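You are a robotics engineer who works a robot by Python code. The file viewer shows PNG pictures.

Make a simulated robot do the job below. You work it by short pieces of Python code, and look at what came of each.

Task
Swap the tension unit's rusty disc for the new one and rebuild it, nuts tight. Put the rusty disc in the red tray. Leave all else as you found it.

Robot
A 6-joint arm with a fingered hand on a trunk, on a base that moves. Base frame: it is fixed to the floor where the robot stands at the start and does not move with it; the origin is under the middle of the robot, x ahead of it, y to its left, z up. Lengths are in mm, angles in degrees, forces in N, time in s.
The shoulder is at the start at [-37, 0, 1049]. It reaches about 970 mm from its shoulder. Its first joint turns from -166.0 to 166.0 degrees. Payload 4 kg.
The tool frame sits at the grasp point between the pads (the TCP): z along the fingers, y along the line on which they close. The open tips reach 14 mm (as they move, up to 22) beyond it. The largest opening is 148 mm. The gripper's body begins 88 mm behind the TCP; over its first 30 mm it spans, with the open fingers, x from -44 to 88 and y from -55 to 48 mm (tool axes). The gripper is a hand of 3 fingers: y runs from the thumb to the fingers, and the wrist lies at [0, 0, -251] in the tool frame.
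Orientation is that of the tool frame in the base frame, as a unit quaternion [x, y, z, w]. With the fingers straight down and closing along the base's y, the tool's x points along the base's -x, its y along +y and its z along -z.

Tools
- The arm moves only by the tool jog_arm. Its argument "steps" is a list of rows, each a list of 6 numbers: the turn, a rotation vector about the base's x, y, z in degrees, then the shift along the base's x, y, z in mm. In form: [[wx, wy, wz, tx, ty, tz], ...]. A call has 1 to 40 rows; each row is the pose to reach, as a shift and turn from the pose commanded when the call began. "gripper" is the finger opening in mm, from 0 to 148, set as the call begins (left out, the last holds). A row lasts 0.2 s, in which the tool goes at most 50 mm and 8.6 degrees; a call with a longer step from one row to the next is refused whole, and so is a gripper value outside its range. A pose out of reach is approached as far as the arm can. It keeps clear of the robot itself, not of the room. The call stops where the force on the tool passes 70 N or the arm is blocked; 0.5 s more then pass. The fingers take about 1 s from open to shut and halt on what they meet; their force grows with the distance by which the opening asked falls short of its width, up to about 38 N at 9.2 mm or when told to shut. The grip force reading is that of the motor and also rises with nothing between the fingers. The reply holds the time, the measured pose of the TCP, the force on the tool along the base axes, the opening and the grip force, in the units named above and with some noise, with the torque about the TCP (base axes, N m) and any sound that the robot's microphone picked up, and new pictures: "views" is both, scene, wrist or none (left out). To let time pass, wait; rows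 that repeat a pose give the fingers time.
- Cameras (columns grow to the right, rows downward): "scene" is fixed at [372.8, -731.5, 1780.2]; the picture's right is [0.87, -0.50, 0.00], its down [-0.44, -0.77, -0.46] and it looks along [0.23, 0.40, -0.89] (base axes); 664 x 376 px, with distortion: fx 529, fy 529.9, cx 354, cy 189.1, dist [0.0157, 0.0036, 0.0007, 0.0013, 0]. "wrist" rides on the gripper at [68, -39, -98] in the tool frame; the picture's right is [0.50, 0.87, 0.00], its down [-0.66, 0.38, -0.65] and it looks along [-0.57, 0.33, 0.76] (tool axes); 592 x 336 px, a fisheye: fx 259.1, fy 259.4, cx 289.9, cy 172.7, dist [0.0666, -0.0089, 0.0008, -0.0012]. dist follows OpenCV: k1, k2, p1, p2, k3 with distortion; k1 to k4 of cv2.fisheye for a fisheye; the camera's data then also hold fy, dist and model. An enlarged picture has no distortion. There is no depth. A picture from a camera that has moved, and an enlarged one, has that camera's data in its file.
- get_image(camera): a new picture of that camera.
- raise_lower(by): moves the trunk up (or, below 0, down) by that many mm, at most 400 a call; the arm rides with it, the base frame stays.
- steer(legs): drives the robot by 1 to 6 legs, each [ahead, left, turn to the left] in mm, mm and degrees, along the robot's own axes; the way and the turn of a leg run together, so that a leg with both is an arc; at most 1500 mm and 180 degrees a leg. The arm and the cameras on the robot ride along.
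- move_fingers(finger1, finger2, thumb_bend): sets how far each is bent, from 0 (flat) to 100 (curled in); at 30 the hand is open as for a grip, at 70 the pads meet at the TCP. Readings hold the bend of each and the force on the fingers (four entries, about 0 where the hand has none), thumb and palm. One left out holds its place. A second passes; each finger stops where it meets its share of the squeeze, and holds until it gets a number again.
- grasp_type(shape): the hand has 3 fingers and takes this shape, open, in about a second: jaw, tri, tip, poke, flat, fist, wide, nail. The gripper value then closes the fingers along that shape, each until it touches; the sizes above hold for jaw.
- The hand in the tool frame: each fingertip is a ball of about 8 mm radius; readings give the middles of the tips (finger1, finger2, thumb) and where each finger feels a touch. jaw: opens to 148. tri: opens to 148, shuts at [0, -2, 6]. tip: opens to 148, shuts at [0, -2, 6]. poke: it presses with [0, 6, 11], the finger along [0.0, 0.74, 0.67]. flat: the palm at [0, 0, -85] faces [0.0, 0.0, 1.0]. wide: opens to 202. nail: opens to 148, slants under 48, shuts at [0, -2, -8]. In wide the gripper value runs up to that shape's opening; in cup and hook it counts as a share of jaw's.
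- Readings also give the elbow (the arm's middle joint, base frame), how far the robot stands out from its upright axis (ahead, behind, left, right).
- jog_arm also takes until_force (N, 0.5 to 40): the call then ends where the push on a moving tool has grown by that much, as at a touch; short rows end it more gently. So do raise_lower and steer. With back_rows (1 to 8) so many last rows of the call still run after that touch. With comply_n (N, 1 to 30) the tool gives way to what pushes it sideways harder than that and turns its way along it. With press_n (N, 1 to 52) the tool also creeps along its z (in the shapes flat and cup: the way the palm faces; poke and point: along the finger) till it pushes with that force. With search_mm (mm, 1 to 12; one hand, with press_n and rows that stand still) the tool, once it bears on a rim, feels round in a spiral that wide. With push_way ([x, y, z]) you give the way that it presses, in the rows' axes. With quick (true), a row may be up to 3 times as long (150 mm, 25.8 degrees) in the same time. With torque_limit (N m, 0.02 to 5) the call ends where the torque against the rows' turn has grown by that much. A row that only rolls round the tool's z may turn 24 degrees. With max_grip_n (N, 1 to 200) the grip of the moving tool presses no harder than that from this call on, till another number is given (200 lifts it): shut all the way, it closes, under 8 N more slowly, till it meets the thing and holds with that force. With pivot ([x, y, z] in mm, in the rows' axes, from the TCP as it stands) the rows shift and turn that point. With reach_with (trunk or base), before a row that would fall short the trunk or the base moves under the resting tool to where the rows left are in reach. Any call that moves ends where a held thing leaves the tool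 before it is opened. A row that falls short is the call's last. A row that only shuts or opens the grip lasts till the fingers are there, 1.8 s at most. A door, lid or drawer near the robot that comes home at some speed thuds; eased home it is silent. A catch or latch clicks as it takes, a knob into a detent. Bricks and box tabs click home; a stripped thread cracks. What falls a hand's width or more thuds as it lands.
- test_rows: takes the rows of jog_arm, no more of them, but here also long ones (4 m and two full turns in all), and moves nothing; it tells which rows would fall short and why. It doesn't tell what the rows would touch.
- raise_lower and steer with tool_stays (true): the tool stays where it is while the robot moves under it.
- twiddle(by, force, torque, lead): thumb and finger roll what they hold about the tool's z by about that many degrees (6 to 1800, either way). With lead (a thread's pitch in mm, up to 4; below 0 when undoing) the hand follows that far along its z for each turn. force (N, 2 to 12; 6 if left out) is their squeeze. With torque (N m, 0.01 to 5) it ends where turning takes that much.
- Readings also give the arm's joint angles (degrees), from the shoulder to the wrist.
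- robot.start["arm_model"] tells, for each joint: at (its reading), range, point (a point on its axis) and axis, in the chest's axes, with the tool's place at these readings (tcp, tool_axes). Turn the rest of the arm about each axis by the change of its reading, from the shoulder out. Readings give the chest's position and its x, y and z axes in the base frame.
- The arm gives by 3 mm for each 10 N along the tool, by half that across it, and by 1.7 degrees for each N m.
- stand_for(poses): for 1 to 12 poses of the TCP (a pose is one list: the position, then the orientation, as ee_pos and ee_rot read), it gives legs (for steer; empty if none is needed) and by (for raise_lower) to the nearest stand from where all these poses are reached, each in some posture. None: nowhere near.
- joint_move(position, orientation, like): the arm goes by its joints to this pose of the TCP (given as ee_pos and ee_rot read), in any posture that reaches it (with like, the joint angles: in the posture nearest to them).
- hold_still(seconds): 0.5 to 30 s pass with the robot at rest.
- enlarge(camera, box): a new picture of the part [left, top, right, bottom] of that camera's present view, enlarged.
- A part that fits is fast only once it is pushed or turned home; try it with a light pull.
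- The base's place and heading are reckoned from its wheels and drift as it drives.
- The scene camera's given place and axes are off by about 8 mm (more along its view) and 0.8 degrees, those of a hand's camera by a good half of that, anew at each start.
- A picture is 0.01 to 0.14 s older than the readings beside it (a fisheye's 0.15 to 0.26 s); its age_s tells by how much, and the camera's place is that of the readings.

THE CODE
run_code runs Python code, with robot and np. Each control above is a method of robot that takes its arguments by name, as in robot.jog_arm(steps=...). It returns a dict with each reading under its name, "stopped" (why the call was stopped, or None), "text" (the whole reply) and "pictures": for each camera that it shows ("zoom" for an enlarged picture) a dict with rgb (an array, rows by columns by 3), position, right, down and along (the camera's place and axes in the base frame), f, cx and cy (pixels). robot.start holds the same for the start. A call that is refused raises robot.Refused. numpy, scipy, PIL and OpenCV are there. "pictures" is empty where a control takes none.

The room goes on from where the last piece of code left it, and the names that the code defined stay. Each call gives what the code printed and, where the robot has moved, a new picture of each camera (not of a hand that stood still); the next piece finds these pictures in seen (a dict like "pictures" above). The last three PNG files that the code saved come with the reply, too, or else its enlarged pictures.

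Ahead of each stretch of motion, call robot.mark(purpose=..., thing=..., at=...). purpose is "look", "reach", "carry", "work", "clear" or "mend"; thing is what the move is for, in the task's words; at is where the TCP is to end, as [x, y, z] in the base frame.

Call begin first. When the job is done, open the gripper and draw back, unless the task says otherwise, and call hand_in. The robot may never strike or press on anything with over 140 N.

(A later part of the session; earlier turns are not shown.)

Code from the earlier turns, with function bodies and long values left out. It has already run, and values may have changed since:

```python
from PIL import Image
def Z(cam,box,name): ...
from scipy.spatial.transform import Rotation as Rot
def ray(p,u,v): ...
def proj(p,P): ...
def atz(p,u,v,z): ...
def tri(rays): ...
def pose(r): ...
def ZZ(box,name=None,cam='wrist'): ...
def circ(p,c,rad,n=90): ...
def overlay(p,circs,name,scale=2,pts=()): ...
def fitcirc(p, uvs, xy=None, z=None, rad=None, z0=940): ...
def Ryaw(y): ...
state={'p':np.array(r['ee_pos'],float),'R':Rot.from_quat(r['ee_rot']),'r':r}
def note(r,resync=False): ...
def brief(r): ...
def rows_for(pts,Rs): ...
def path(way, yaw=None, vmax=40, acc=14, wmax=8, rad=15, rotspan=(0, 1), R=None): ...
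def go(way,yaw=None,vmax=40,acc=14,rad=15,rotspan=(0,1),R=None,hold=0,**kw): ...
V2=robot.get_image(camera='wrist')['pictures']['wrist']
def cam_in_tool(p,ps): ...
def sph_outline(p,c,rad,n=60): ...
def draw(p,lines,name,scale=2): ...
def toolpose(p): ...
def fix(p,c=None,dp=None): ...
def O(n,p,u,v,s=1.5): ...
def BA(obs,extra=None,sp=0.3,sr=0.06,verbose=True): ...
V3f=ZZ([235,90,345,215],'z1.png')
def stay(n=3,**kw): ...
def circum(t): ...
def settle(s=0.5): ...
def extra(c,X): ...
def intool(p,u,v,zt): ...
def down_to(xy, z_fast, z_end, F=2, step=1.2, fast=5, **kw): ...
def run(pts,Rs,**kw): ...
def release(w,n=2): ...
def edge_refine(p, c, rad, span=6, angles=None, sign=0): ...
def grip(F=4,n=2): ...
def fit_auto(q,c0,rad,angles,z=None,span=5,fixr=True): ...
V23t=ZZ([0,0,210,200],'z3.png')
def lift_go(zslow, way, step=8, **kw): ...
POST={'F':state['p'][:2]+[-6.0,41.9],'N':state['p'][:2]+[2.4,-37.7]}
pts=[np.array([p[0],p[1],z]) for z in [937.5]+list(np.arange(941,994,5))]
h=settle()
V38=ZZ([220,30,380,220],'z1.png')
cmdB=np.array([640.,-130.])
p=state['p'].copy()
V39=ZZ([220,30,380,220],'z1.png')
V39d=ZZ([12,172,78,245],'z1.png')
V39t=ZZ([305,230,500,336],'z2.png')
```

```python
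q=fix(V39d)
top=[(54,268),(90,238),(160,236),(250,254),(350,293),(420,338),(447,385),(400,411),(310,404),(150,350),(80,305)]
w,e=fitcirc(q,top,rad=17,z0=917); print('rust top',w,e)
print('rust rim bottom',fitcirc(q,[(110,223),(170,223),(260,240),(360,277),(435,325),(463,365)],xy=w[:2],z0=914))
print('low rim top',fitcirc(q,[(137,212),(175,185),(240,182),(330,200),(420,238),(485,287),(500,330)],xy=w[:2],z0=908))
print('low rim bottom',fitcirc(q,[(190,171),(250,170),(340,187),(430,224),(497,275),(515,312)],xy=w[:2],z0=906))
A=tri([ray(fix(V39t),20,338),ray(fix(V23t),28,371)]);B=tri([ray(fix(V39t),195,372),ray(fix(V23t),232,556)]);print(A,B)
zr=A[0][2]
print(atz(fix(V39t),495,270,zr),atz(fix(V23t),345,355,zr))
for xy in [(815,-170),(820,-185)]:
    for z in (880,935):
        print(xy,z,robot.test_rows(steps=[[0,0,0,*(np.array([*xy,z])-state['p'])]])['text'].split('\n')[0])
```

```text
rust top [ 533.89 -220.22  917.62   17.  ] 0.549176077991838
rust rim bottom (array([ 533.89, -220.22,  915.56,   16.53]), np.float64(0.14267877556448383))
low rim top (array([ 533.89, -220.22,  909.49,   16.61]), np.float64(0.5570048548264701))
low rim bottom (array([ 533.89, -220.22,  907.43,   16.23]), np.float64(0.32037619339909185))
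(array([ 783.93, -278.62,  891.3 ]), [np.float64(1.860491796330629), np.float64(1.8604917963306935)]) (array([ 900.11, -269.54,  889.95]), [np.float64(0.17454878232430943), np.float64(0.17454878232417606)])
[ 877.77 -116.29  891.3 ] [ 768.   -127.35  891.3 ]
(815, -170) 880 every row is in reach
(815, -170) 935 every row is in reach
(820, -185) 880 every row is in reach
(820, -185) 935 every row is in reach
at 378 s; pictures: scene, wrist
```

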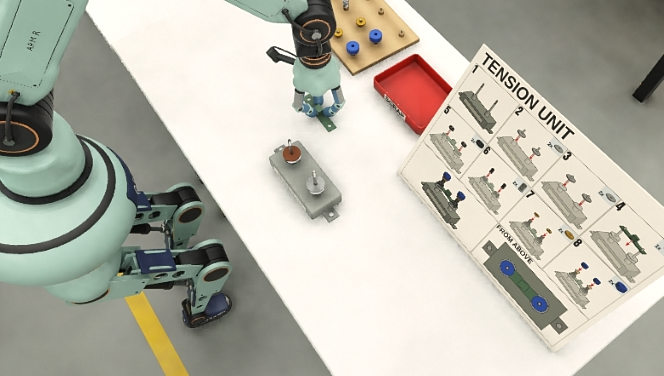

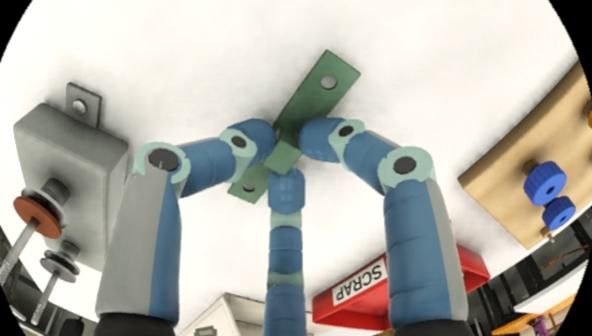

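```python
def fingerpt(u,v,lat):
    q=fix(V3f if False else V2);P,Rm=toolpose(V2);o,d=ray(q,u,v);o=Rm.T@(o-P);d=Rm.T@d
    n=np.array([-np.sin(np.radians(30)),np.cos(np.radians(30)),0]);t=(lat-o@n)/(d@n);X_=o+t*d
    return X_@[np.cos(np.radians(30)),np.sin(np.radians(30)),0],X_[2]
print('joints at nut grip',fingerpt(356,127,-9),fingerpt(413,164,-10),' at 52',fingerpt(386,118,-9),fingerpt(443,159,-10))
cmdF=POST['F']+[0.3,-0.3]
robot.mark(purpose='clear',thing='green bar on the bench',at=[*cmdB,925])
release(34)
robot.mark(purpose='reach',thing='rusty disc',at=[*cmdF,922])
p=state['p'].copy()
r=go([[p[0],p[1],945],[575,-185,996],[*cmdF,996],[*cmdF,938]],rad=18,yaw=-25,rotspan=(0.15,0.7),gripper=50)
h=settle(); brief(h)
V40=ZZ([235,75,345,205],'z1.png'); print(toolpose(V40)[0])
```

```text
joints at nut grip (np.float64(36.74471410691994), np.float64(-9.199396494137673)) (np.float64(49.21493787440727), np.float64(-41.177922338805566))  at 52 (np.float64(49.01790546937561), np.float64(-11.747304323877458)) (np.float64(57.84424147234935), np.float64(-43.933416350427706))
t 378.8 p [639.7, -128.9, 878.9] rot [  0.13   0.   -83.68] F [0.4, -0.2, 0.4] T [0.0, 0.01, 0.02] w 34.2 g 0.2 ff [0.1, 0.0, 0.0, 0.0, 0.1, 0.0] stop None
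t 382.4 p [533.5, -221.3, 937.1] rot [ -0.12  -0.12 -24.82] F [0.6, -0.3, -0.1] T [-0.01, 0.0, 0.0] w 49.8 g 0.1 ff [0.0, 0.0, 0.0, 0.1, 0.0, 0.0] stop None
t 382.9 p [533.4, -221.3, 937.4] rot [ -0.12  -0.12 -24.82] F [-0.5, 0.3, 0.7] T [-0.04, -0.01, -0.01] w 49.8 g 0.0 ff [0.0, 0.0, 0.0, 0.0, 0.1, 0.0] stop None
[ 534.67 -222.11  939.11]
at 383 s; pictures: scene, wrist, z1.png
```

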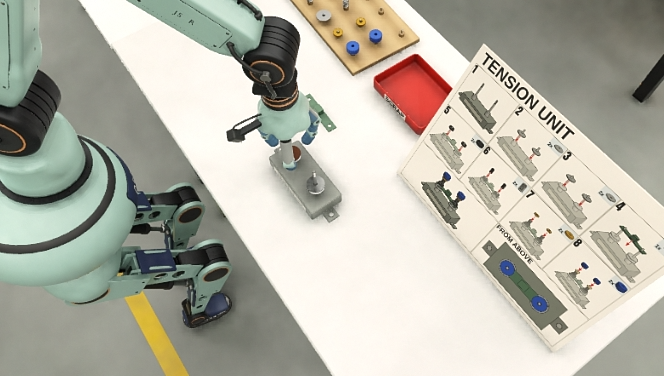

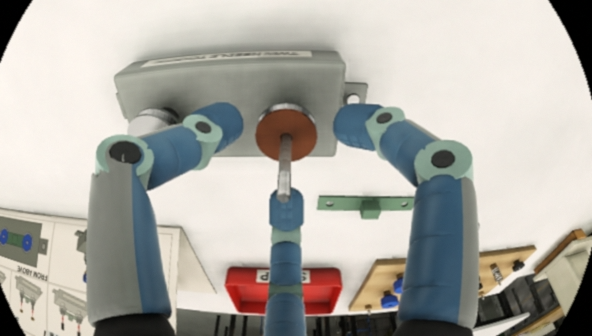

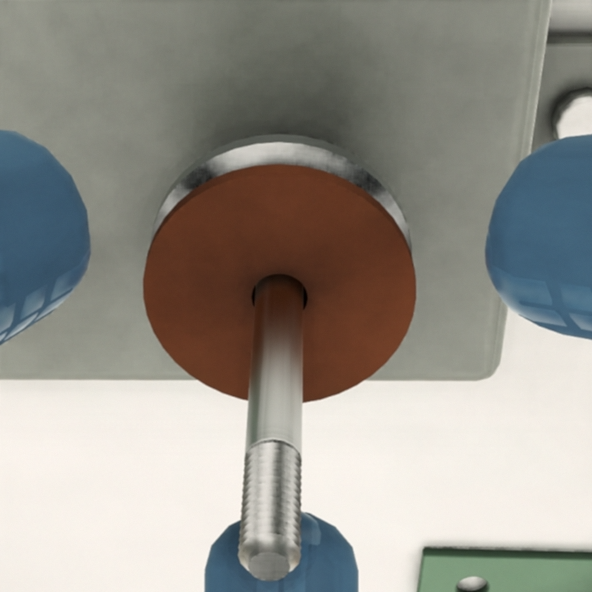

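```python
q=fix(V40); T=toolpose(V40)[0]
pts=[(144,287),(416,290),(172,358),(388,358),(230,396),(330,398)]
c0,e=fitcirc(q,pts,rad=17,z0=917)
w,rr,e=fit_auto(q,c0[:3],17,np.r_[np.arange(-95,-10,5),np.arange(25,105,5)]); print('by size',w-T,e)
for dz in (-20,-21,-22,-23):
    print(dz,atz(q,280,297,T[2]+dz)-T,atz(q,269,566,T[2]+dz+46)-T)
```

```text
by size [  0.06  -1.17 -21.23] 0.010191381153404677
-20 [ -0.79  -1.12 -20.  ] [-1.54 -1.37 26.  ]
-21 [ -0.14  -1.08 -21.  ] [-0.48 -1.3  25.  ]
-22 [  0.52  -1.03 -22.  ] [ 0.59 -1.23 24.  ]
-23 [  1.18  -0.99 -23.  ] [ 1.66 -1.17 23.  ]
at 383 s; pictures: none, as the robot has not moved
```

```python
state['p'][2]=938.3
cmdF=state['p'][:2]+[0.2,-1.2]
r=go([[*cmdF,921.9]],vmax=8,acc=5)
h=settle(); brief(h)
V41=ZZ([235,95,345,215],'z1.png')
q=fix(V41); T=toolpose(V41)[0]
w,rr,e=fit_auto(q,T+[0,0,-5.3],17,np.r_[np.arange(-95,-15,5),np.arange(25,105,5)],span=14); print('by size',w-T,e)
overlay(q,[(w,17)],'z1.png',scale=1)
```

```text
t 384.0 p [533.6, -223.9, 919.5] rot [ -0.12  -0.12 -24.82] F [-0.1, 0.2, 0.0] T [0.02, 0.0, 0.02] w 49.8 g 0.0 ff [0.0, 0.0, 0.0, 0.1, 0.1, 0.0] stop None
t 384.5 p [533.6, -223.9, 919.8] rot [ -0.12  -0.12 -24.82] F [-0.1, -0.3, 0.3] T [0.0, 0.0, 0.0] w 49.8 g 0.0 ff [0.1, 0.0, 0.0, 0.1, 0.0, 0.0] stop None
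by size [-0.3  -0.3  -4.32] 0.007193707276655914
at 385 s; pictures: scene, wrist, z1.png
```

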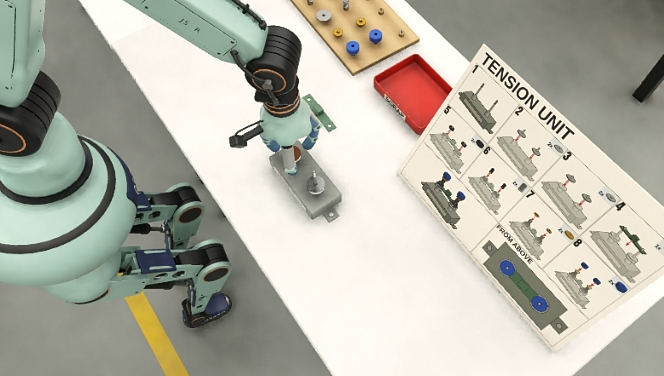

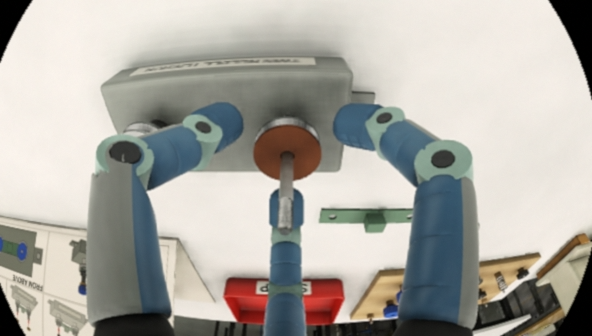

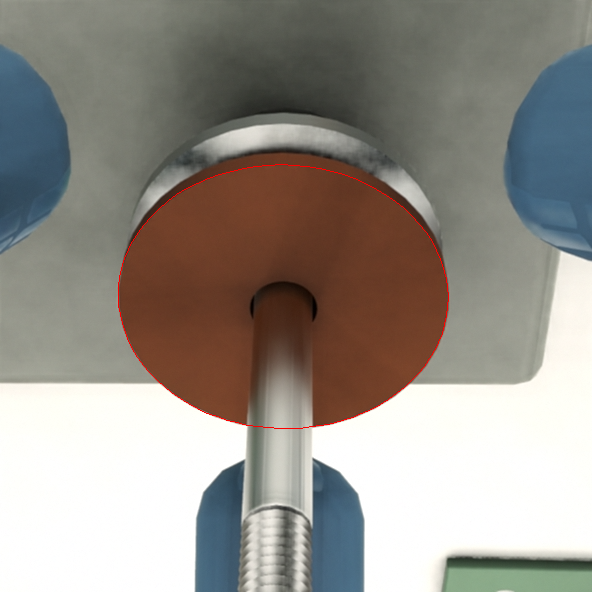

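```python
r=grip(4)
V42=ZZ([235,95,345,215],'z2.png')
assert 27<r['gripper_width']<35
robot.mark(purpose='carry',thing='rusty disc to the red tray',at=[820,-190,882])
p=state['p'].copy()
pts=[np.array([p[0],p[1],z]) for z in [923.5]+list(np.arange(927,950,5))]
r=run(pts,[state['R']]*len(pts),until_force=4)
V43=ZZ([235,85,345,205],'z1.png')
```

```text
t 386.0 p [533.8, -224.2, 919.7] rot [ -0.12  -0.12 -24.82] F [1.2, -0.9, -0.2] T [-0.01, 0.03, -0.03] w 31.1 g 2.2 ff [2.5, 3.2, 0.1, 0.0, 3.2, 0.0] stop None
 tips [[21.3, 12.4, 6.4], [-18.9, 10.6, 5.6], [-0.8, -22.8, 5.6]] centre (array([1.71, 0.16]), np.float64(23.099770111777385)) touch [[15.8, 8.3, 5.4], [-13.3, 10.3, 5.5], [-1.0, -17.4, 5.9]]
t 387.6 p [534.4, -223.3, 946.3] rot [ -0.12  -0.23 -24.82] F [-0.2, 0.4, 0.7] T [-0.01, 0.0, 0.01] w 31.0 g 2.9 ff [2.5, 2.8, 0.0, 0.1, 3.3, 0.0] stop None
at 388 s; pictures: scene, wrist, z2.png, z1.png
```

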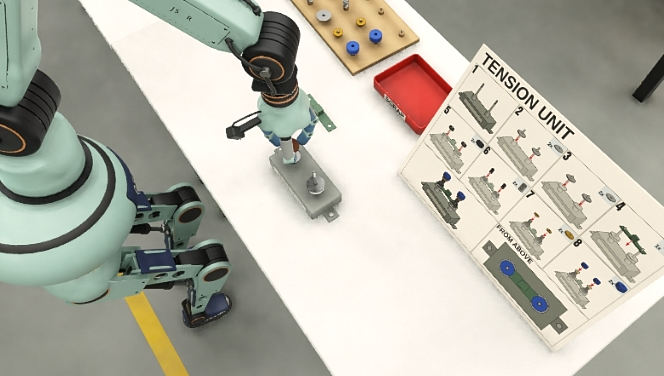

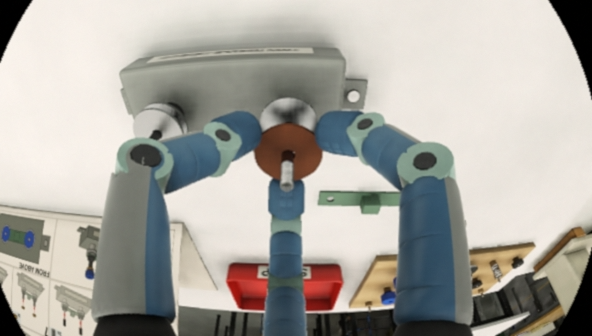

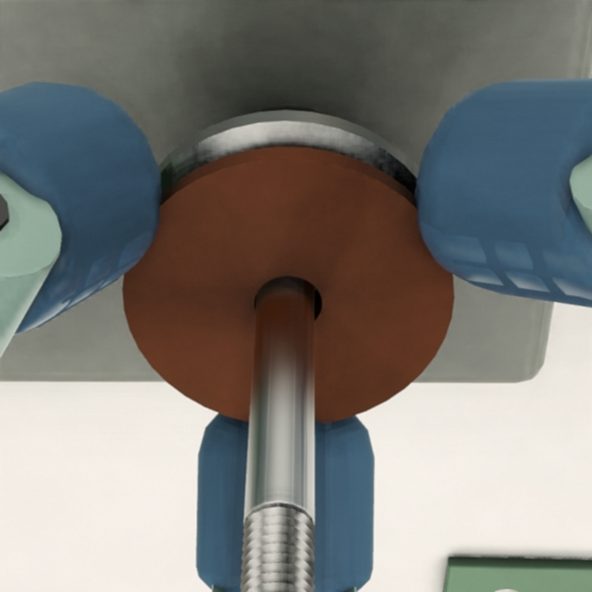

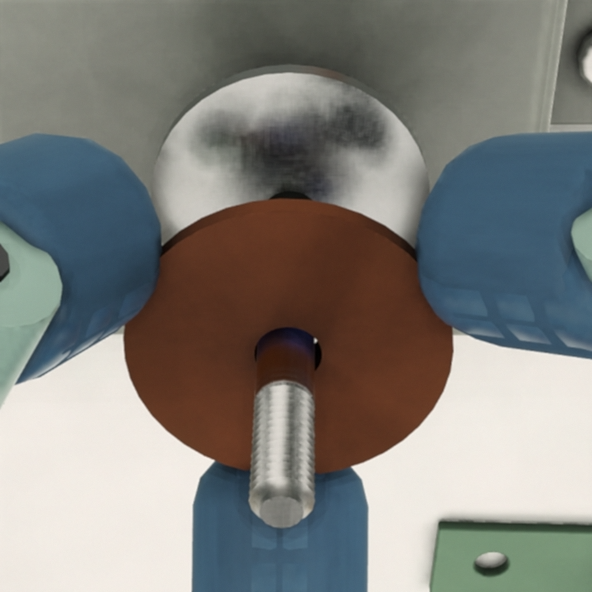

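```python
p=state['p'].copy()
r=lift_go(972,[[p[0],p[1],996],[770,-192,955],[820,-190,915]])
h=settle(); brief(h); print(h['joint angles'])
V44=robot.get_image(camera='wrist')['pictures']['wrist']
Image.fromarray(V44['rgb']).resize((1184,672),Image.LANCZOS).save('z1.png')
```

```text
t 391.1 p [819.7, -188.2, 913.8] rot [  0.35   0.35 -24.82] F [-0.5, 0.2, -1.3] T [0.04, -0.01, 0.01] w 30.5 g 3.1 ff [2.5, 2.4, 0.0, 0.0, 2.9, 0.0] stop None
t 391.6 p [819.6, -188.3, 914.0] rot [  0.35   0.23 -24.82] F [0.2, -0.2, 0.6] T [0.01, -0.03, 0.02] w 30.5 g 3.0 ff [2.4, 2.5, 0.0, 0.1, 3.0, 0.0] stop None
[16.5, 53.1, 0.0, 36.4, 3.2, 80.8, -82.0]
at 392 s; pictures: scene, wrist, z1.png
```

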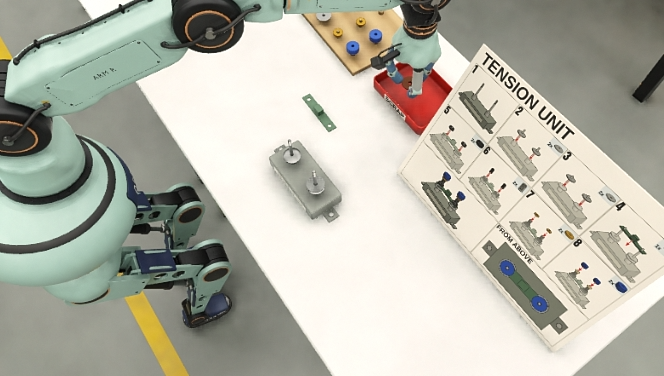

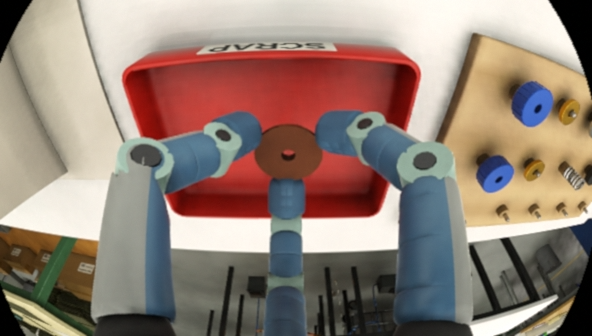

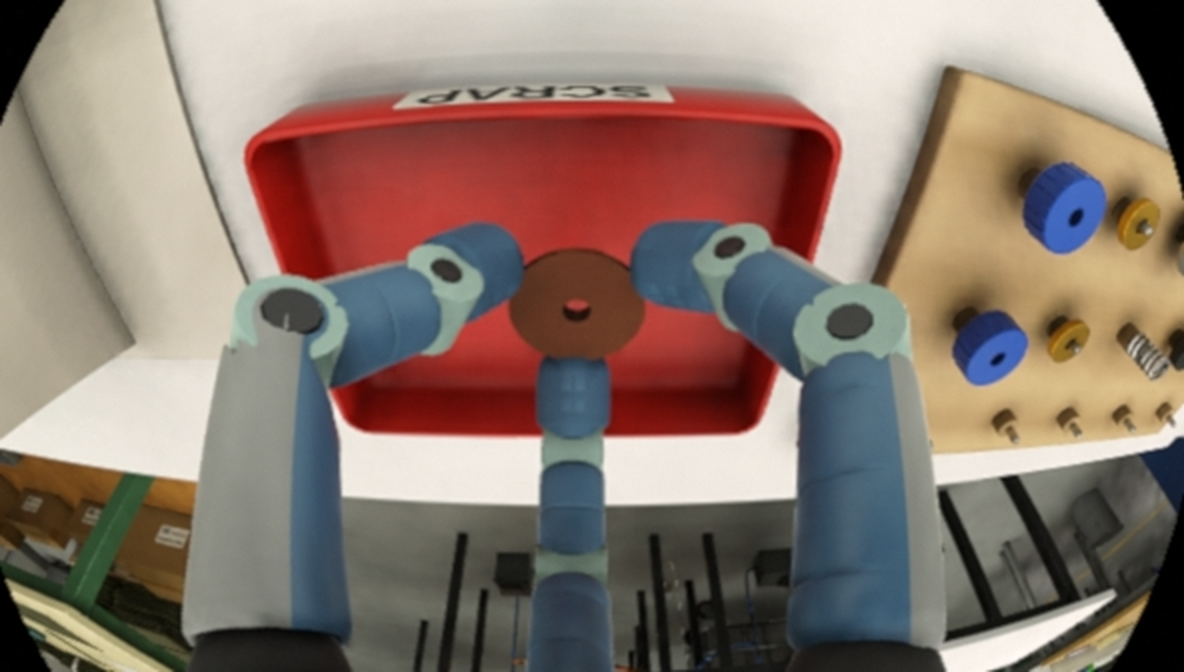

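```python
q=fix(V44); T=toolpose(V44)[0]; Rt=Rot.from_euler('z',-5,degrees=True)
for n,uv in dict(near=(576,116),nearL=(400,120),nearR=(750,123),far=(680,432),farL=(450,431),left=(275,235),right=(815,240)).items():
    print(n,Rt.apply(atz(q,uv[0]/2-0.25,uv[1]/2-0.25,T[2]-914.3+891)-T))
print('floor far edge',Rt.apply(atz(q,340,194.5,T[2]-914.3+863)-T))
```

```text
near [-43.97  -0.62 -23.3 ]
nearL [-44.2  -42.84 -23.3 ]
nearR [-44.42  41.   -23.3 ]
far [ 68.09  38.7  -23.3 ]
farL [ 69.19 -46.49 -23.3 ]
left [-14.14 -87.02 -23.3 ]
right [-13.3   66.22 -23.3 ]
floor far edge [ 74.28  43.66 -51.3 ]
at 392 s; pictures: none, as the robot has not moved
```

```python
xy=state['p'][:2]+[3.5,-7]
r=down_to(xy,887,880.5,step=1.6)
release(42)
V45=ZZ([200,70,380,240],'z1.png')
```

```text
t 394.1 p [823.5, -196.7, 880.3] rot [  0.35   0.23 -24.82] F [0.1, -0.2, -0.7] T [-0.01, 0.0, -0.02] w 30.5 g 3.3 ff [2.3, 2.5, 0.0, 0.0, 2.8, 0.1] stop None
t 395.3 p [823.6, -196.6, 880.5] rot [  0.35   0.23 -24.82] F [-0.6, 0.1, -0.4] T [-0.02, 0.0, 0.01] w 41.4 g 0.0 ff [0.0, 0.0, 0.1, 0.1, 0.0, 0.1] stop None
at 395 s; pictures: scene, wrist, z1.png
```

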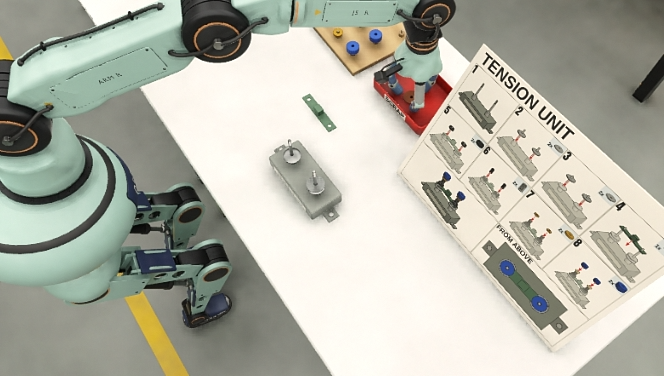

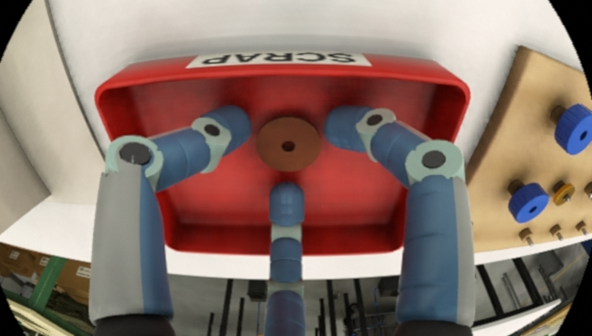

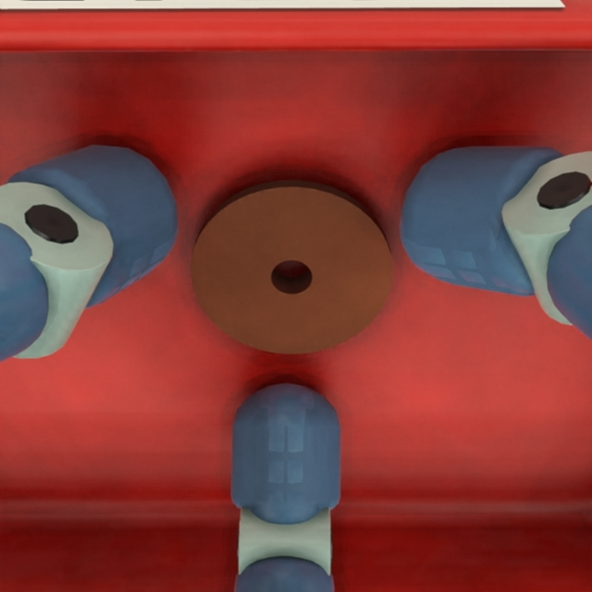

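```python
cmd_a2=np.array([764.8,83.8])
robot.mark(purpose='clear',thing='rusty disc in the red tray',at=[820,-195,920])
p=state['p'].copy()
robot.mark(purpose='reach',thing='new disc',at=[*cmd_a2,891])
r=go([[p[0]-1,p[1],926],[785,-90,940],[*cmd_a2,940],[*cmd_a2,908]],rad=15,yaw=-87,rotspan=(0.15,0.8),gripper=48)
h=settle(); brief(h)
V46=ZZ([235,75,345,195],'z1.png'); print(toolpose(V46)[0])
```

```text
t 398.7 p [765.5, 84.6, 907.0] rot [  0.    -0.25 -86.92] F [0.4, 0.3, -0.5] T [-0.01, 0.03, -0.01] w 47.0 g 0.1 ff [0.0, 0.0, 0.0, 0.1, 0.1, 0.1] stop None
t 399.2 p [765.5, 84.5, 907.0] rot [  0.    -0.25 -86.76] F [0.4, 0.1, 0.3] T [0.01, 0.02, 0.0] w 47.0 g 0.1 ff [0.0, 0.0, 0.0, 0.0, 0.0, 0.0] stop None
[765.45  83.26 907.39]
at 399 s; pictures: scene, wrist, z1.png
```

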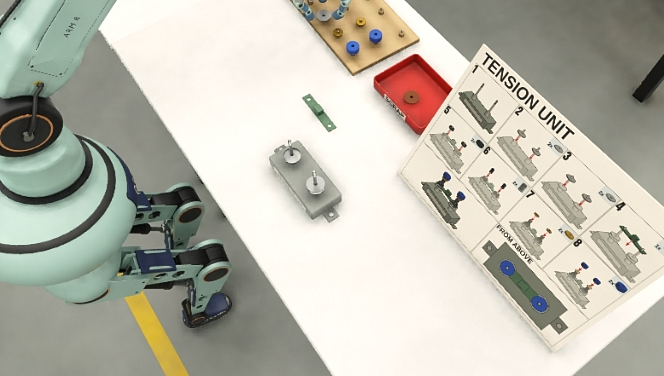

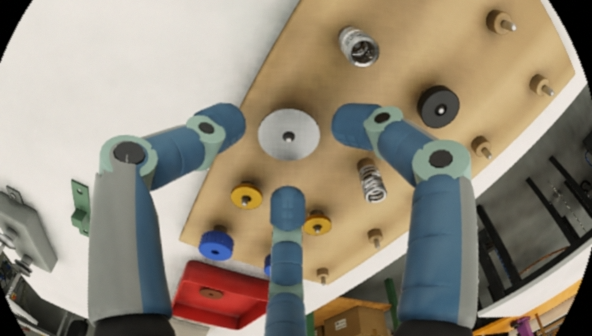

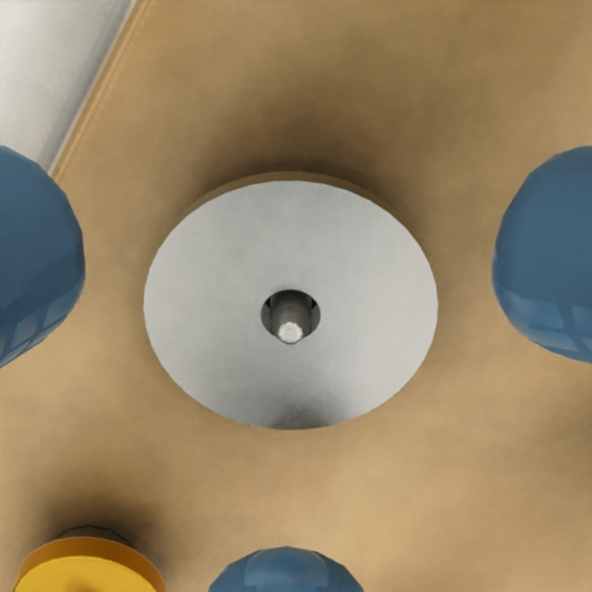

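```python
q=fix(V46); T=toolpose(V46)[0]
c0,e=fitcirc(q,[(144,305),(438,305),(291,181),(291,430),(185,217),(396,217),(186,392),(396,392)],rad=17,z0=885)
w,rr,e=fit_auto(q,c0[:3],17,np.arange(0,360,6)); print('by size',w-T,e)
print('hole',fitcirc(q,[(261,314),(321,314),(291,289),(270,296),(312,296),(270,332),(312,332)],z=w[2])[0]-[*T,0])
d=w-T
tgt=state['p']+[d[0],d[1],d[2]+5.2]
print(tgt); assert np.linalg.norm(d[:2])<3
r=go([tgt],vmax=8,acc=5)
r=grip(5)
h=settle(); brief(h)
V47=ZZ([235,95,345,215],'z1.png')
q=fix(V47); T=toolpose(V47)[0]
A=np.r_[np.arange(-45,-8,4),np.arange(75,112,4),np.arange(-165,-128,4)]
def angs(yaw,half=22):
    return np.concatenate([np.arange(a-half,a+half+1,4) for a in (yaw-150,yaw-30,yaw+90)])
w,rr,e=fit_auto(q,T+[0,0,-5.2],17,angs(-87,30),span=14); print('in hand',w-T,e)
overlay(q,[(w,17)],'z2.png',scale=1)
```

```text
by size [  0.1    0.38 -22.23] 0.0075565791594875975
hole [  0.16   0.47 -22.23   3.47]
[764.9   84.18 890.97]
t 400.2 p [765.2, 84.9, 891.3] rot [  0.    -0.25 -86.76] F [0.1, 0.4, 0.7] T [-0.01, 0.01, -0.01] w 47.0 g 0.0 ff [0.0, 0.0, 0.1, 0.1, 0.0, 0.1] stop None
t 401.7 p [765.0, 84.7, 891.3] rot [  0.    -0.25 -86.76] F [-2.1, 0.0, 0.0] T [0.03, 0.01, 0.02] w 29.1 g 4.0 ff [3.1, 3.0, 0.0, 0.0, 4.5, 0.0] stop None
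 tips [[19.9, 11.0, 6.2], [-21.6, 12.1, 6.1], [-0.4, -20.8, 6.4]] centre (array([-1.1 ,  2.03]), np.float64(22.838590956657594)) touch [[14.3, 9.2, 6.2], [-15.6, 10.0, 5.9], [-0.8, -16.6, 6.1]]
t 402.2 p [765.2, 84.6, 891.3] rot [  0.    -0.25 -86.76] F [-1.5, 1.0, 0.1] T [0.02, 0.03, 0.0] w 29.0 g 4.1 ff [4.2, 4.1, 0.1, 0.1, 5.1, 0.1] stop None
in hand [ 1.1  -0.33 -4.88] 0.03097373820792626
at 402 s; pictures: scene, wrist, z1.png, z2.png
```

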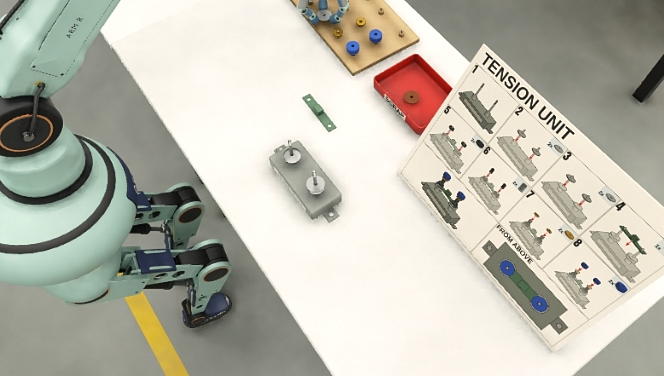

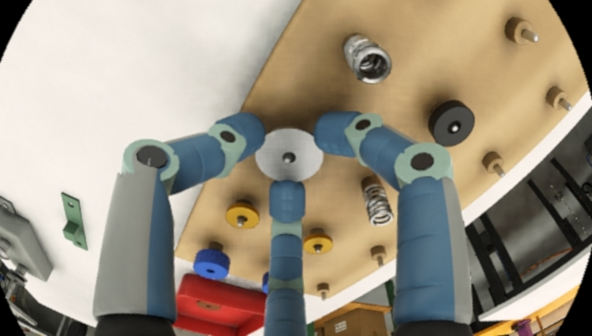

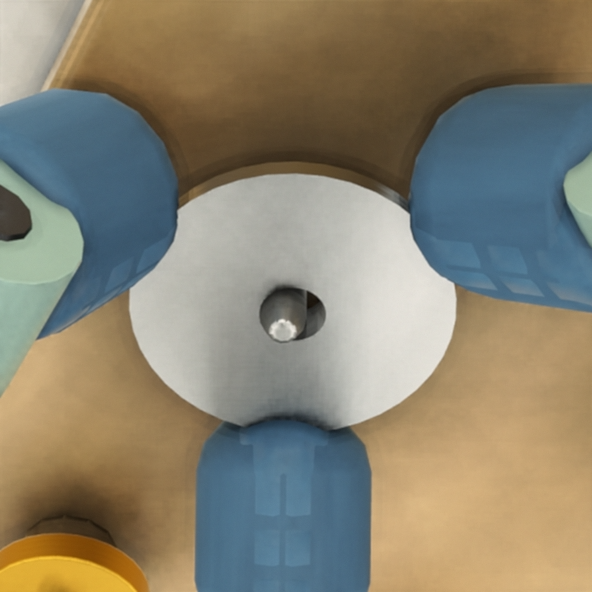

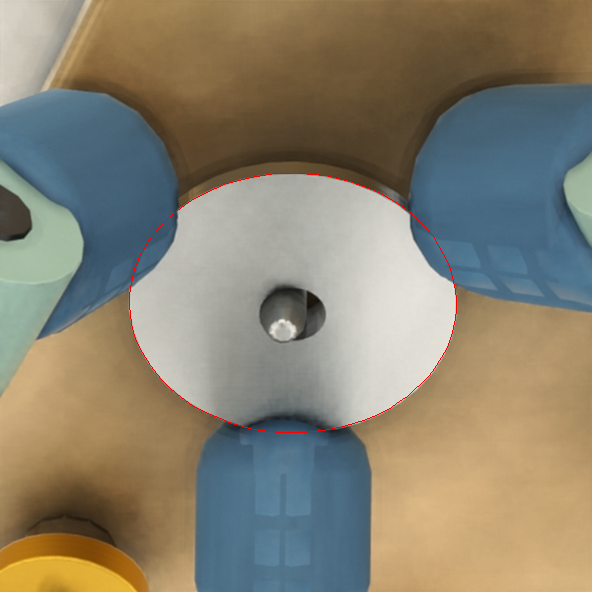

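```python
robot.mark(purpose='carry',thing='new disc onto the far post',at=[533.5,-223,922])
p=state['p'].copy()
hov=cmdF+[-1.3,0.2]
r=lift_go(905,[[p[0],p[1],945],[600,-135,1008],[*hov,1004]],step=5)
h=settle(); brief(h)
V48=ZZ([240,70,340,190],'z1.png'); print(toolpose(V48)[0])
V48a=ZZ([260,75,320,135],'z2.png')
```

```text
t 406.2 p [531.6, -220.7, 1004.0] rot [  0.25   0.25 -86.84] F [0.0, 0.1, 0.3] T [0.01, -0.02, 0.0] w 28.1 g 5.3 ff [4.6, 5.0, 0.1, 0.0, 3.7, 0.0] stop None
t 406.7 p [531.9, -220.5, 1004.2] rot [  0.     0.25 -86.84] F [-0.5, 0.7, -0.9] T [0.02, 0.03, 0.01] w 28.1 g 4.9 ff [4.7, 5.1, 0.0, 0.0, 3.8, 0.0] stop None
[ 531.56 -222.15 1003.58]
at 407 s; pictures: scene, wrist, z1.png, z2.png
```

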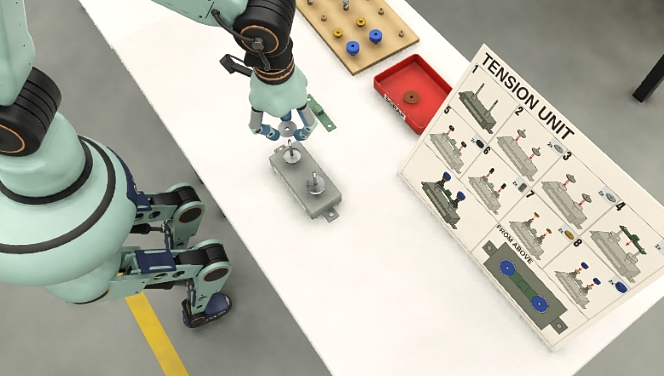

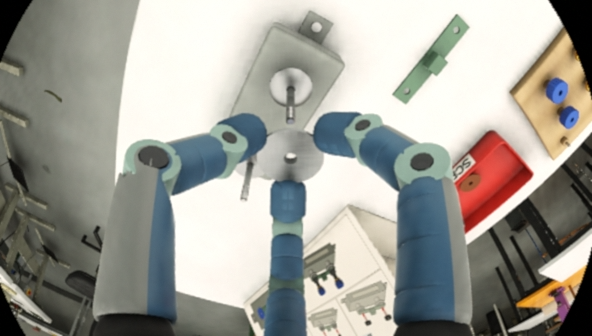

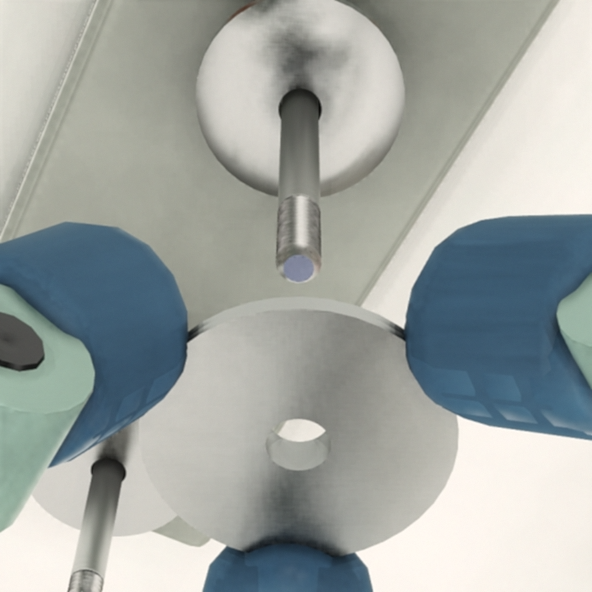

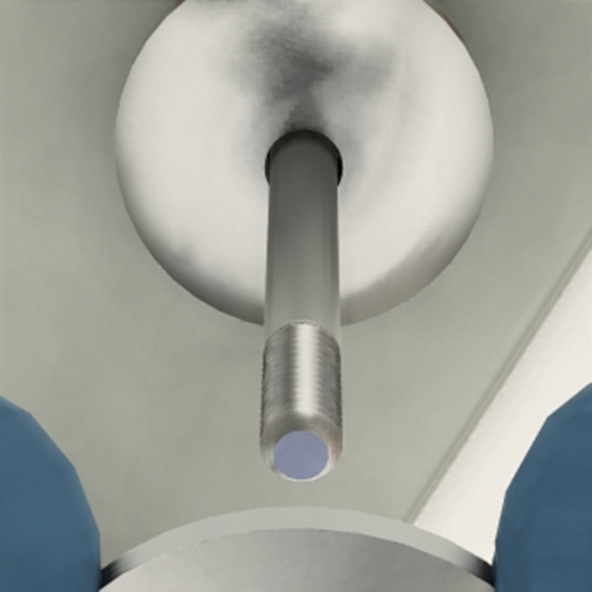

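```python
V48b=ZZ([220,160,275,215],'z1.png')
q=fix(V48); T=toolpose(V48)[0]; qa=fix(V48a)
c0,e=fitcirc(q,[(298,309),(458,430),(139,430),(415,520),(182,522),(220,325),(375,325)],rad=17,z0=999)
w,rr,e=fit_auto(q,c0[:3],17,angs(-87,26),span=4); print('in hand',w-T,e, c0[:3]-T)
print('hole',atz(q,298,444,w[2])-T)
c0,e=fitcirc(qa,[(115,145),(493,145),(170,270),(440,268),(240,316),(370,315),(145,45),(462,45)],rad=17,z0=909)
l,rr,e=fit_auto(qa,c0[:3],17,np.r_[np.arange(-135,-75,4),np.arange(-40,75,4),np.arange(170,225,4)],span=4); print('lower disc',l-T,e)
for dz in (-40,-41,-42,-43): print(dz,atz(qa,301,455,T[2]+dz)-T,atz(qa,304,166,T[2]+dz-51)-T)
overlay(q,[(w,17),(w,3.5),(l,17)],'z2.png',scale=2)
```

```text
in hand [ 2.48 -1.23 -5.88] 0.059886801814107216 [ 2.28 -1.12 -5.49]
hole [ 2.32 -1.15 -5.88]
lower disc [  1.83  -0.37 -95.43] 0.02215263619624963
-40 [  1.21   0.45 -40.  ] [  1.42   0.35 -91.  ]
-41 [  1.53  -0.02 -41.  ] [  1.65   0.01 -92.  ]
-42 [  1.84  -0.49 -42.  ] [  1.88  -0.34 -93.  ]
-43 [  2.15  -0.97 -43.  ] [  2.11  -0.68 -94.  ]
at 407 s; pictures: z1.png, z2.png
```

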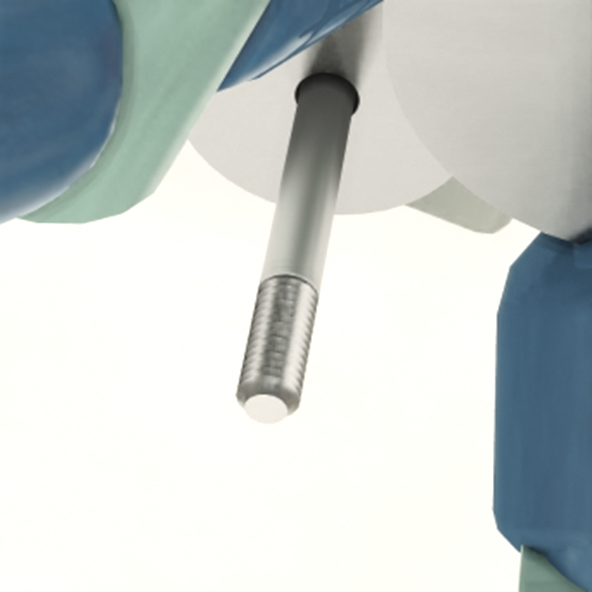

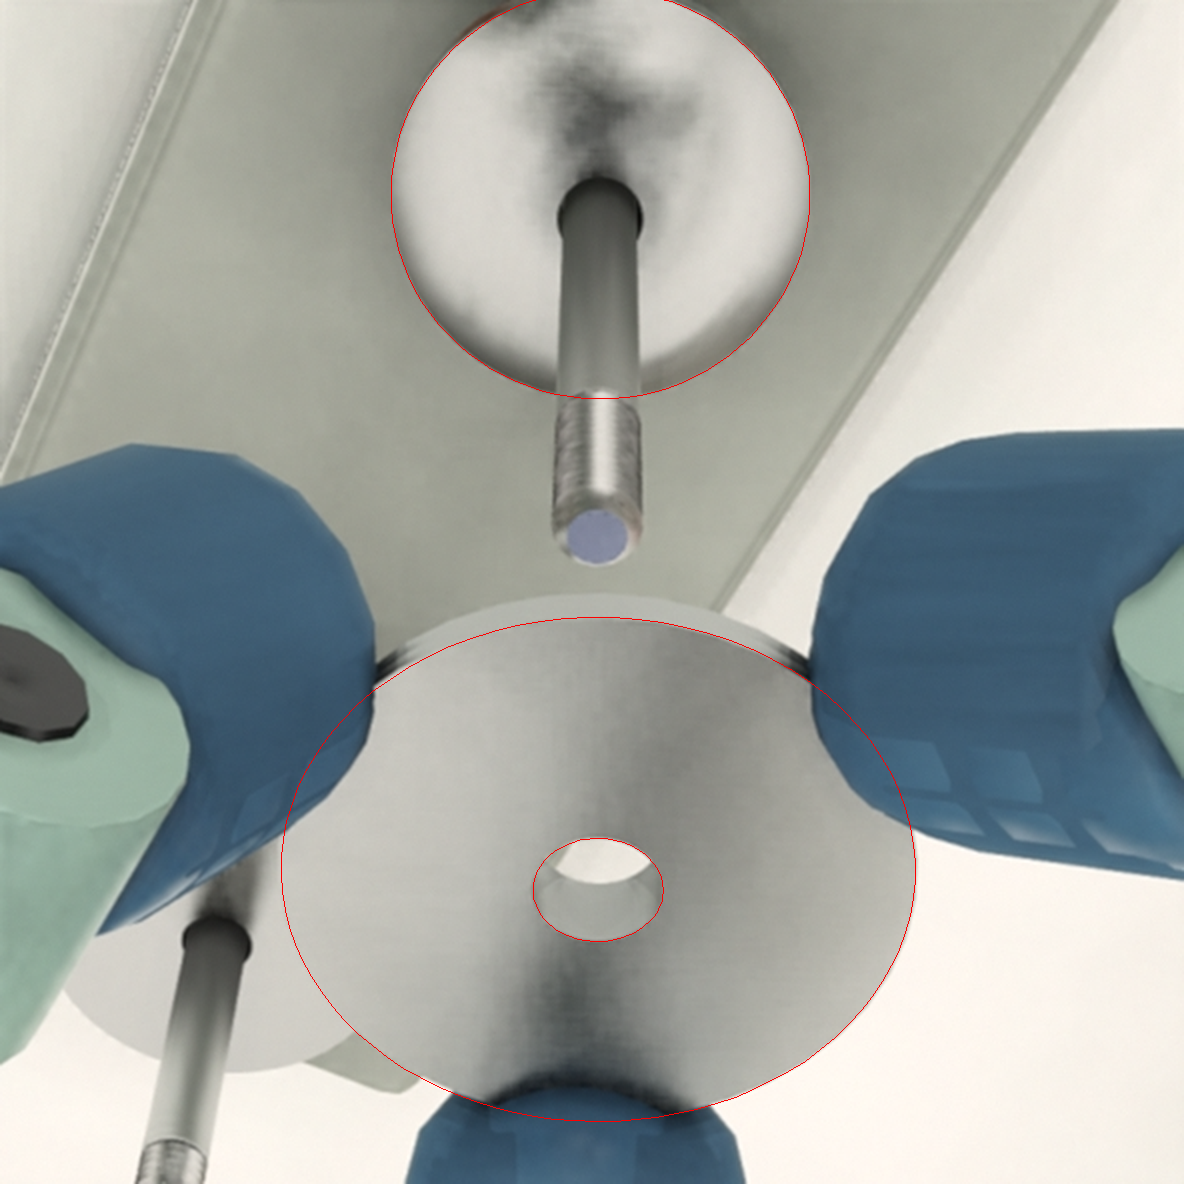

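```python
def thread_on(xy,z_tip,z_seat,F=2.5,over=3.5):
    # z_tip: TCP height at which the part meets the post's tip; z_seat: where it is seated
    p0=state['p']; zs=[]
    def seg(a,b,st): 
        n=max(1,int(np.ceil((a-b)/st))); return list(np.linspace(a,b,n+1)[1:])
    z1=seg(p0[2],z_tip+4,5); zs=z1+seg(z_tip+4,z_tip-4,1.3)
    if z_tip-4>z_seat+4.5: zs+=seg(z_tip-4,z_seat+4,5)
    zs+=seg(zs[-1],z_seat-over,1.2)
    pts=[]
    for i,z in enumerate(zs):
        g=min(1,(i+1)/max(1,len(z1)-2)); pts.append([*(p0[:2]+(np.array(xy)-p0[:2])*g),z])
    r=run(pts,[state['R']]*len(pts),until_force=F)
    print('  tip at',round(z_tip,1),'seat at',round(z_seat,1),'now',r['ee_pos'][2]); return r
z0=state['p'][2]
cmd_disc=state['p'][:2]+[-0.25,0.3]
POST['F87']=state['p'][:2]+[1.8,-0.42]
r=thread_on(cmd_disc,z0-31.5,z0-82.5)
h=settle(); brief(h)
V49=ZZ([235,95,345,215],'z1.png'); print(toolpose(V49)[0])
```

```text
t 410.7 p [531.2, -221.5, 957.5] rot [  0.     0.25 -86.84] F [-0.6, 0.9, 1.2] T [-0.02, -0.02, -0.02] w 27.6 g 5.2 ff [4.4, 4.9, 0.0, 0.0, 4.1, 0.0] stop stopped in row 17: the force on the tool changed by as much as was asked; the commanded pose now lies on the row's line, as far along as the tool got
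  tip at 972.5 seat at 921.5 now 957.5
t 411.2 p [531.2, -221.6, 957.7] rot [  0.     0.25 -86.84] F [-0.4, 0.9, -0.2] T [0.0, 0.01, -0.01] w 27.6 g 5.0 ff [4.7, 5.6, 0.0, 0.0, 4.0, 0.1] stop None
[ 532.44 -223.94  957.05]
at 411 s; pictures: scene, wrist, z1.png
```

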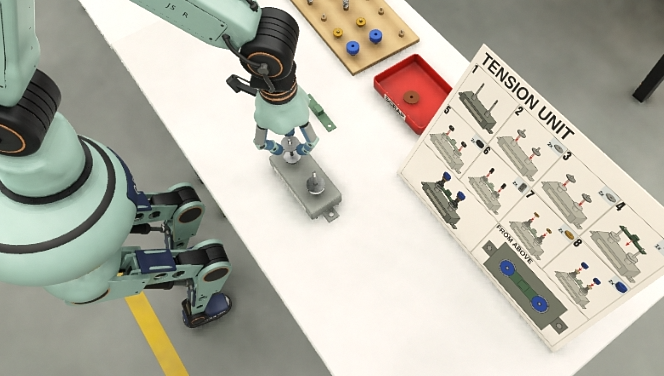

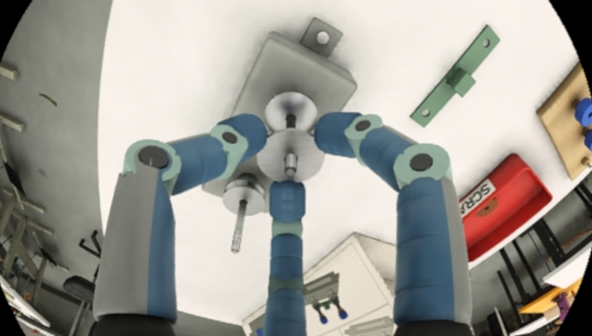

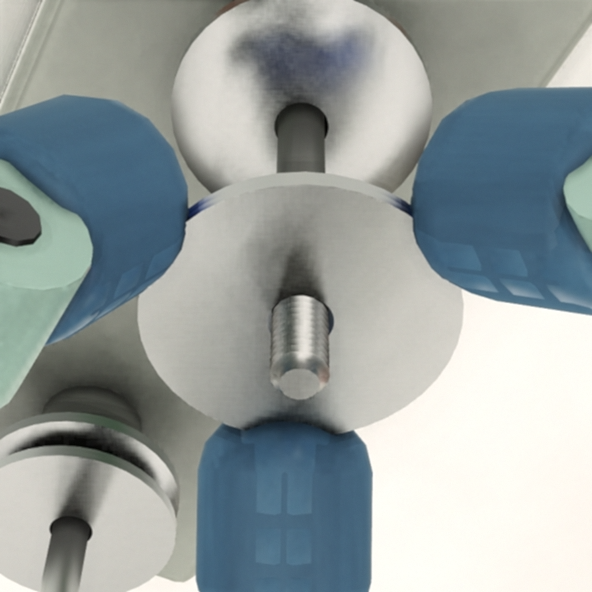

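```python
def slide_down(xy,z_seat,F=3.5,over=3.5):
    p0=state['p']
    def seg(a,b,st): 
        n=max(1,int(np.ceil((a-b)/st))); return list(np.linspace(a,b,n+1)[1:])
    zs=(seg(p0[2],z_seat+4,4) if p0[2]>z_seat+5 else []); zs+=seg(zs[-1] if zs else p0[2],z_seat-over,1.2)
    pts=[[xy[0],xy[1],z] for z in zs]
    return run(pts,[state['R']]*len(pts),until_force=F)
r=slide_down(cmd_disc+[-0.4,0.35],921.5)
h=settle(); brief(h)
V50=ZZ([235,95,345,215],'z1.png'); print(toolpose(V50)[0])
```

```text
t 414.6 p [531.8, -222.1, 921.1] rot [  0.13   0.13 -86.84] F [0.1, 0.8, 1.3] T [0.0, -0.03, -0.01] w 29.0 g 5.4 ff [4.7, 5.7, 0.0, 0.0, 3.7, 0.1] stop stopped in row 14: the force on the tool changed by as much as was asked; the commanded pose now lies on the row's line, as far along as the tool got
t 415.1 p [531.8, -222.1, 921.0] rot [  0.13   0.13 -86.84] F [0.2, -0.4, 2.0] T [0.01, -0.01, 0.02] w 29.1 g 4.9 ff [4.8, 5.7, 0.0, 0.0, 3.8, 0.0] stop None
[ 532.29 -222.07  921.55]
at 415 s; pictures: scene, wrist, z1.png
```

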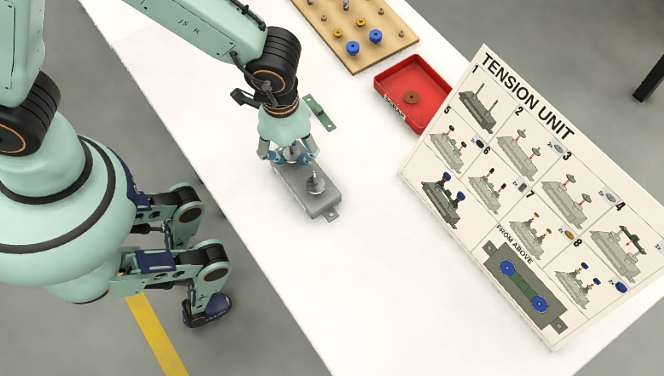

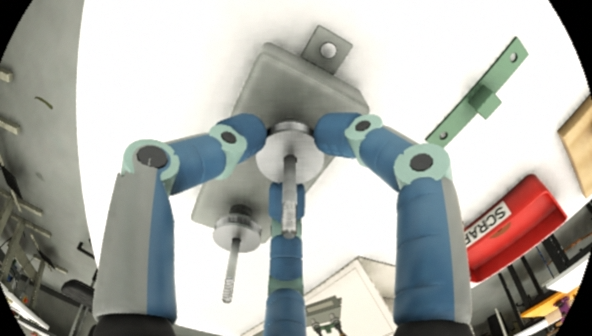

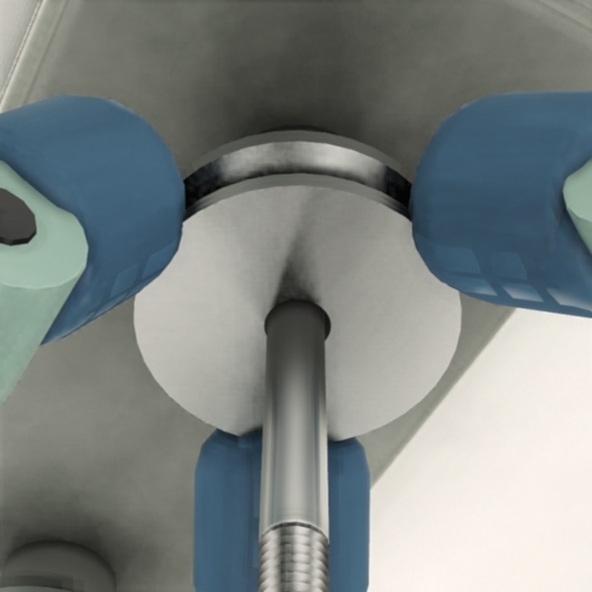

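```python
robot.mark(purpose='clear',thing='new disc on the far post',at=[*state['p'][:2],990])
release(46)
p=state['p'].copy()
robot.mark(purpose='reach',thing='green bar',at=[*cmdB,879])
r=go([[p[0],p[1],996],[600,-165,985],[*cmdB,935],[*cmdB,900]],rad=16,yaw=-83.7,acc=10)
h=settle(); brief(h)
V51=ZZ([220,30,380,220],'z1.png'); print(toolpose(V51)[0])
S4=ZZ([268,132,340,200],'z3.png','scene')
```

```text
t 416.2 p [531.8, -222.2, 920.6] rot [  0.     0.25 -86.84] F [0.3, 0.3, 0.4] T [-0.01, 0.0, 0.0] w 45.6 g 0.2 ff [0.0, 0.0, 0.0, 0.0, 0.0, 0.0] stop None
t 418.8 p [641.0, -129.5, 900.0] rot [ -0.25   0.   -83.51] F [0.0, -0.3, -0.5] T [0.03, -0.01, -0.01] w 45.6 g 0.0 ff [0.0, 0.0, 0.0, 0.0, 0.0, 0.0] stop None
t 419.3 p [641.0, -129.6, 900.2] rot [ -0.25   0.   -83.51] F [-0.8, 0.1, 0.2] T [0.04, -0.01, -0.01] w 45.6 g 0.0 ff [0.0, 0.0, 0.1, 0.0, 0.1, 0.0] stop None
[ 640.92 -130.76  899.26]
at 419 s; pictures: scene, wrist, z1.png, z3.png
```

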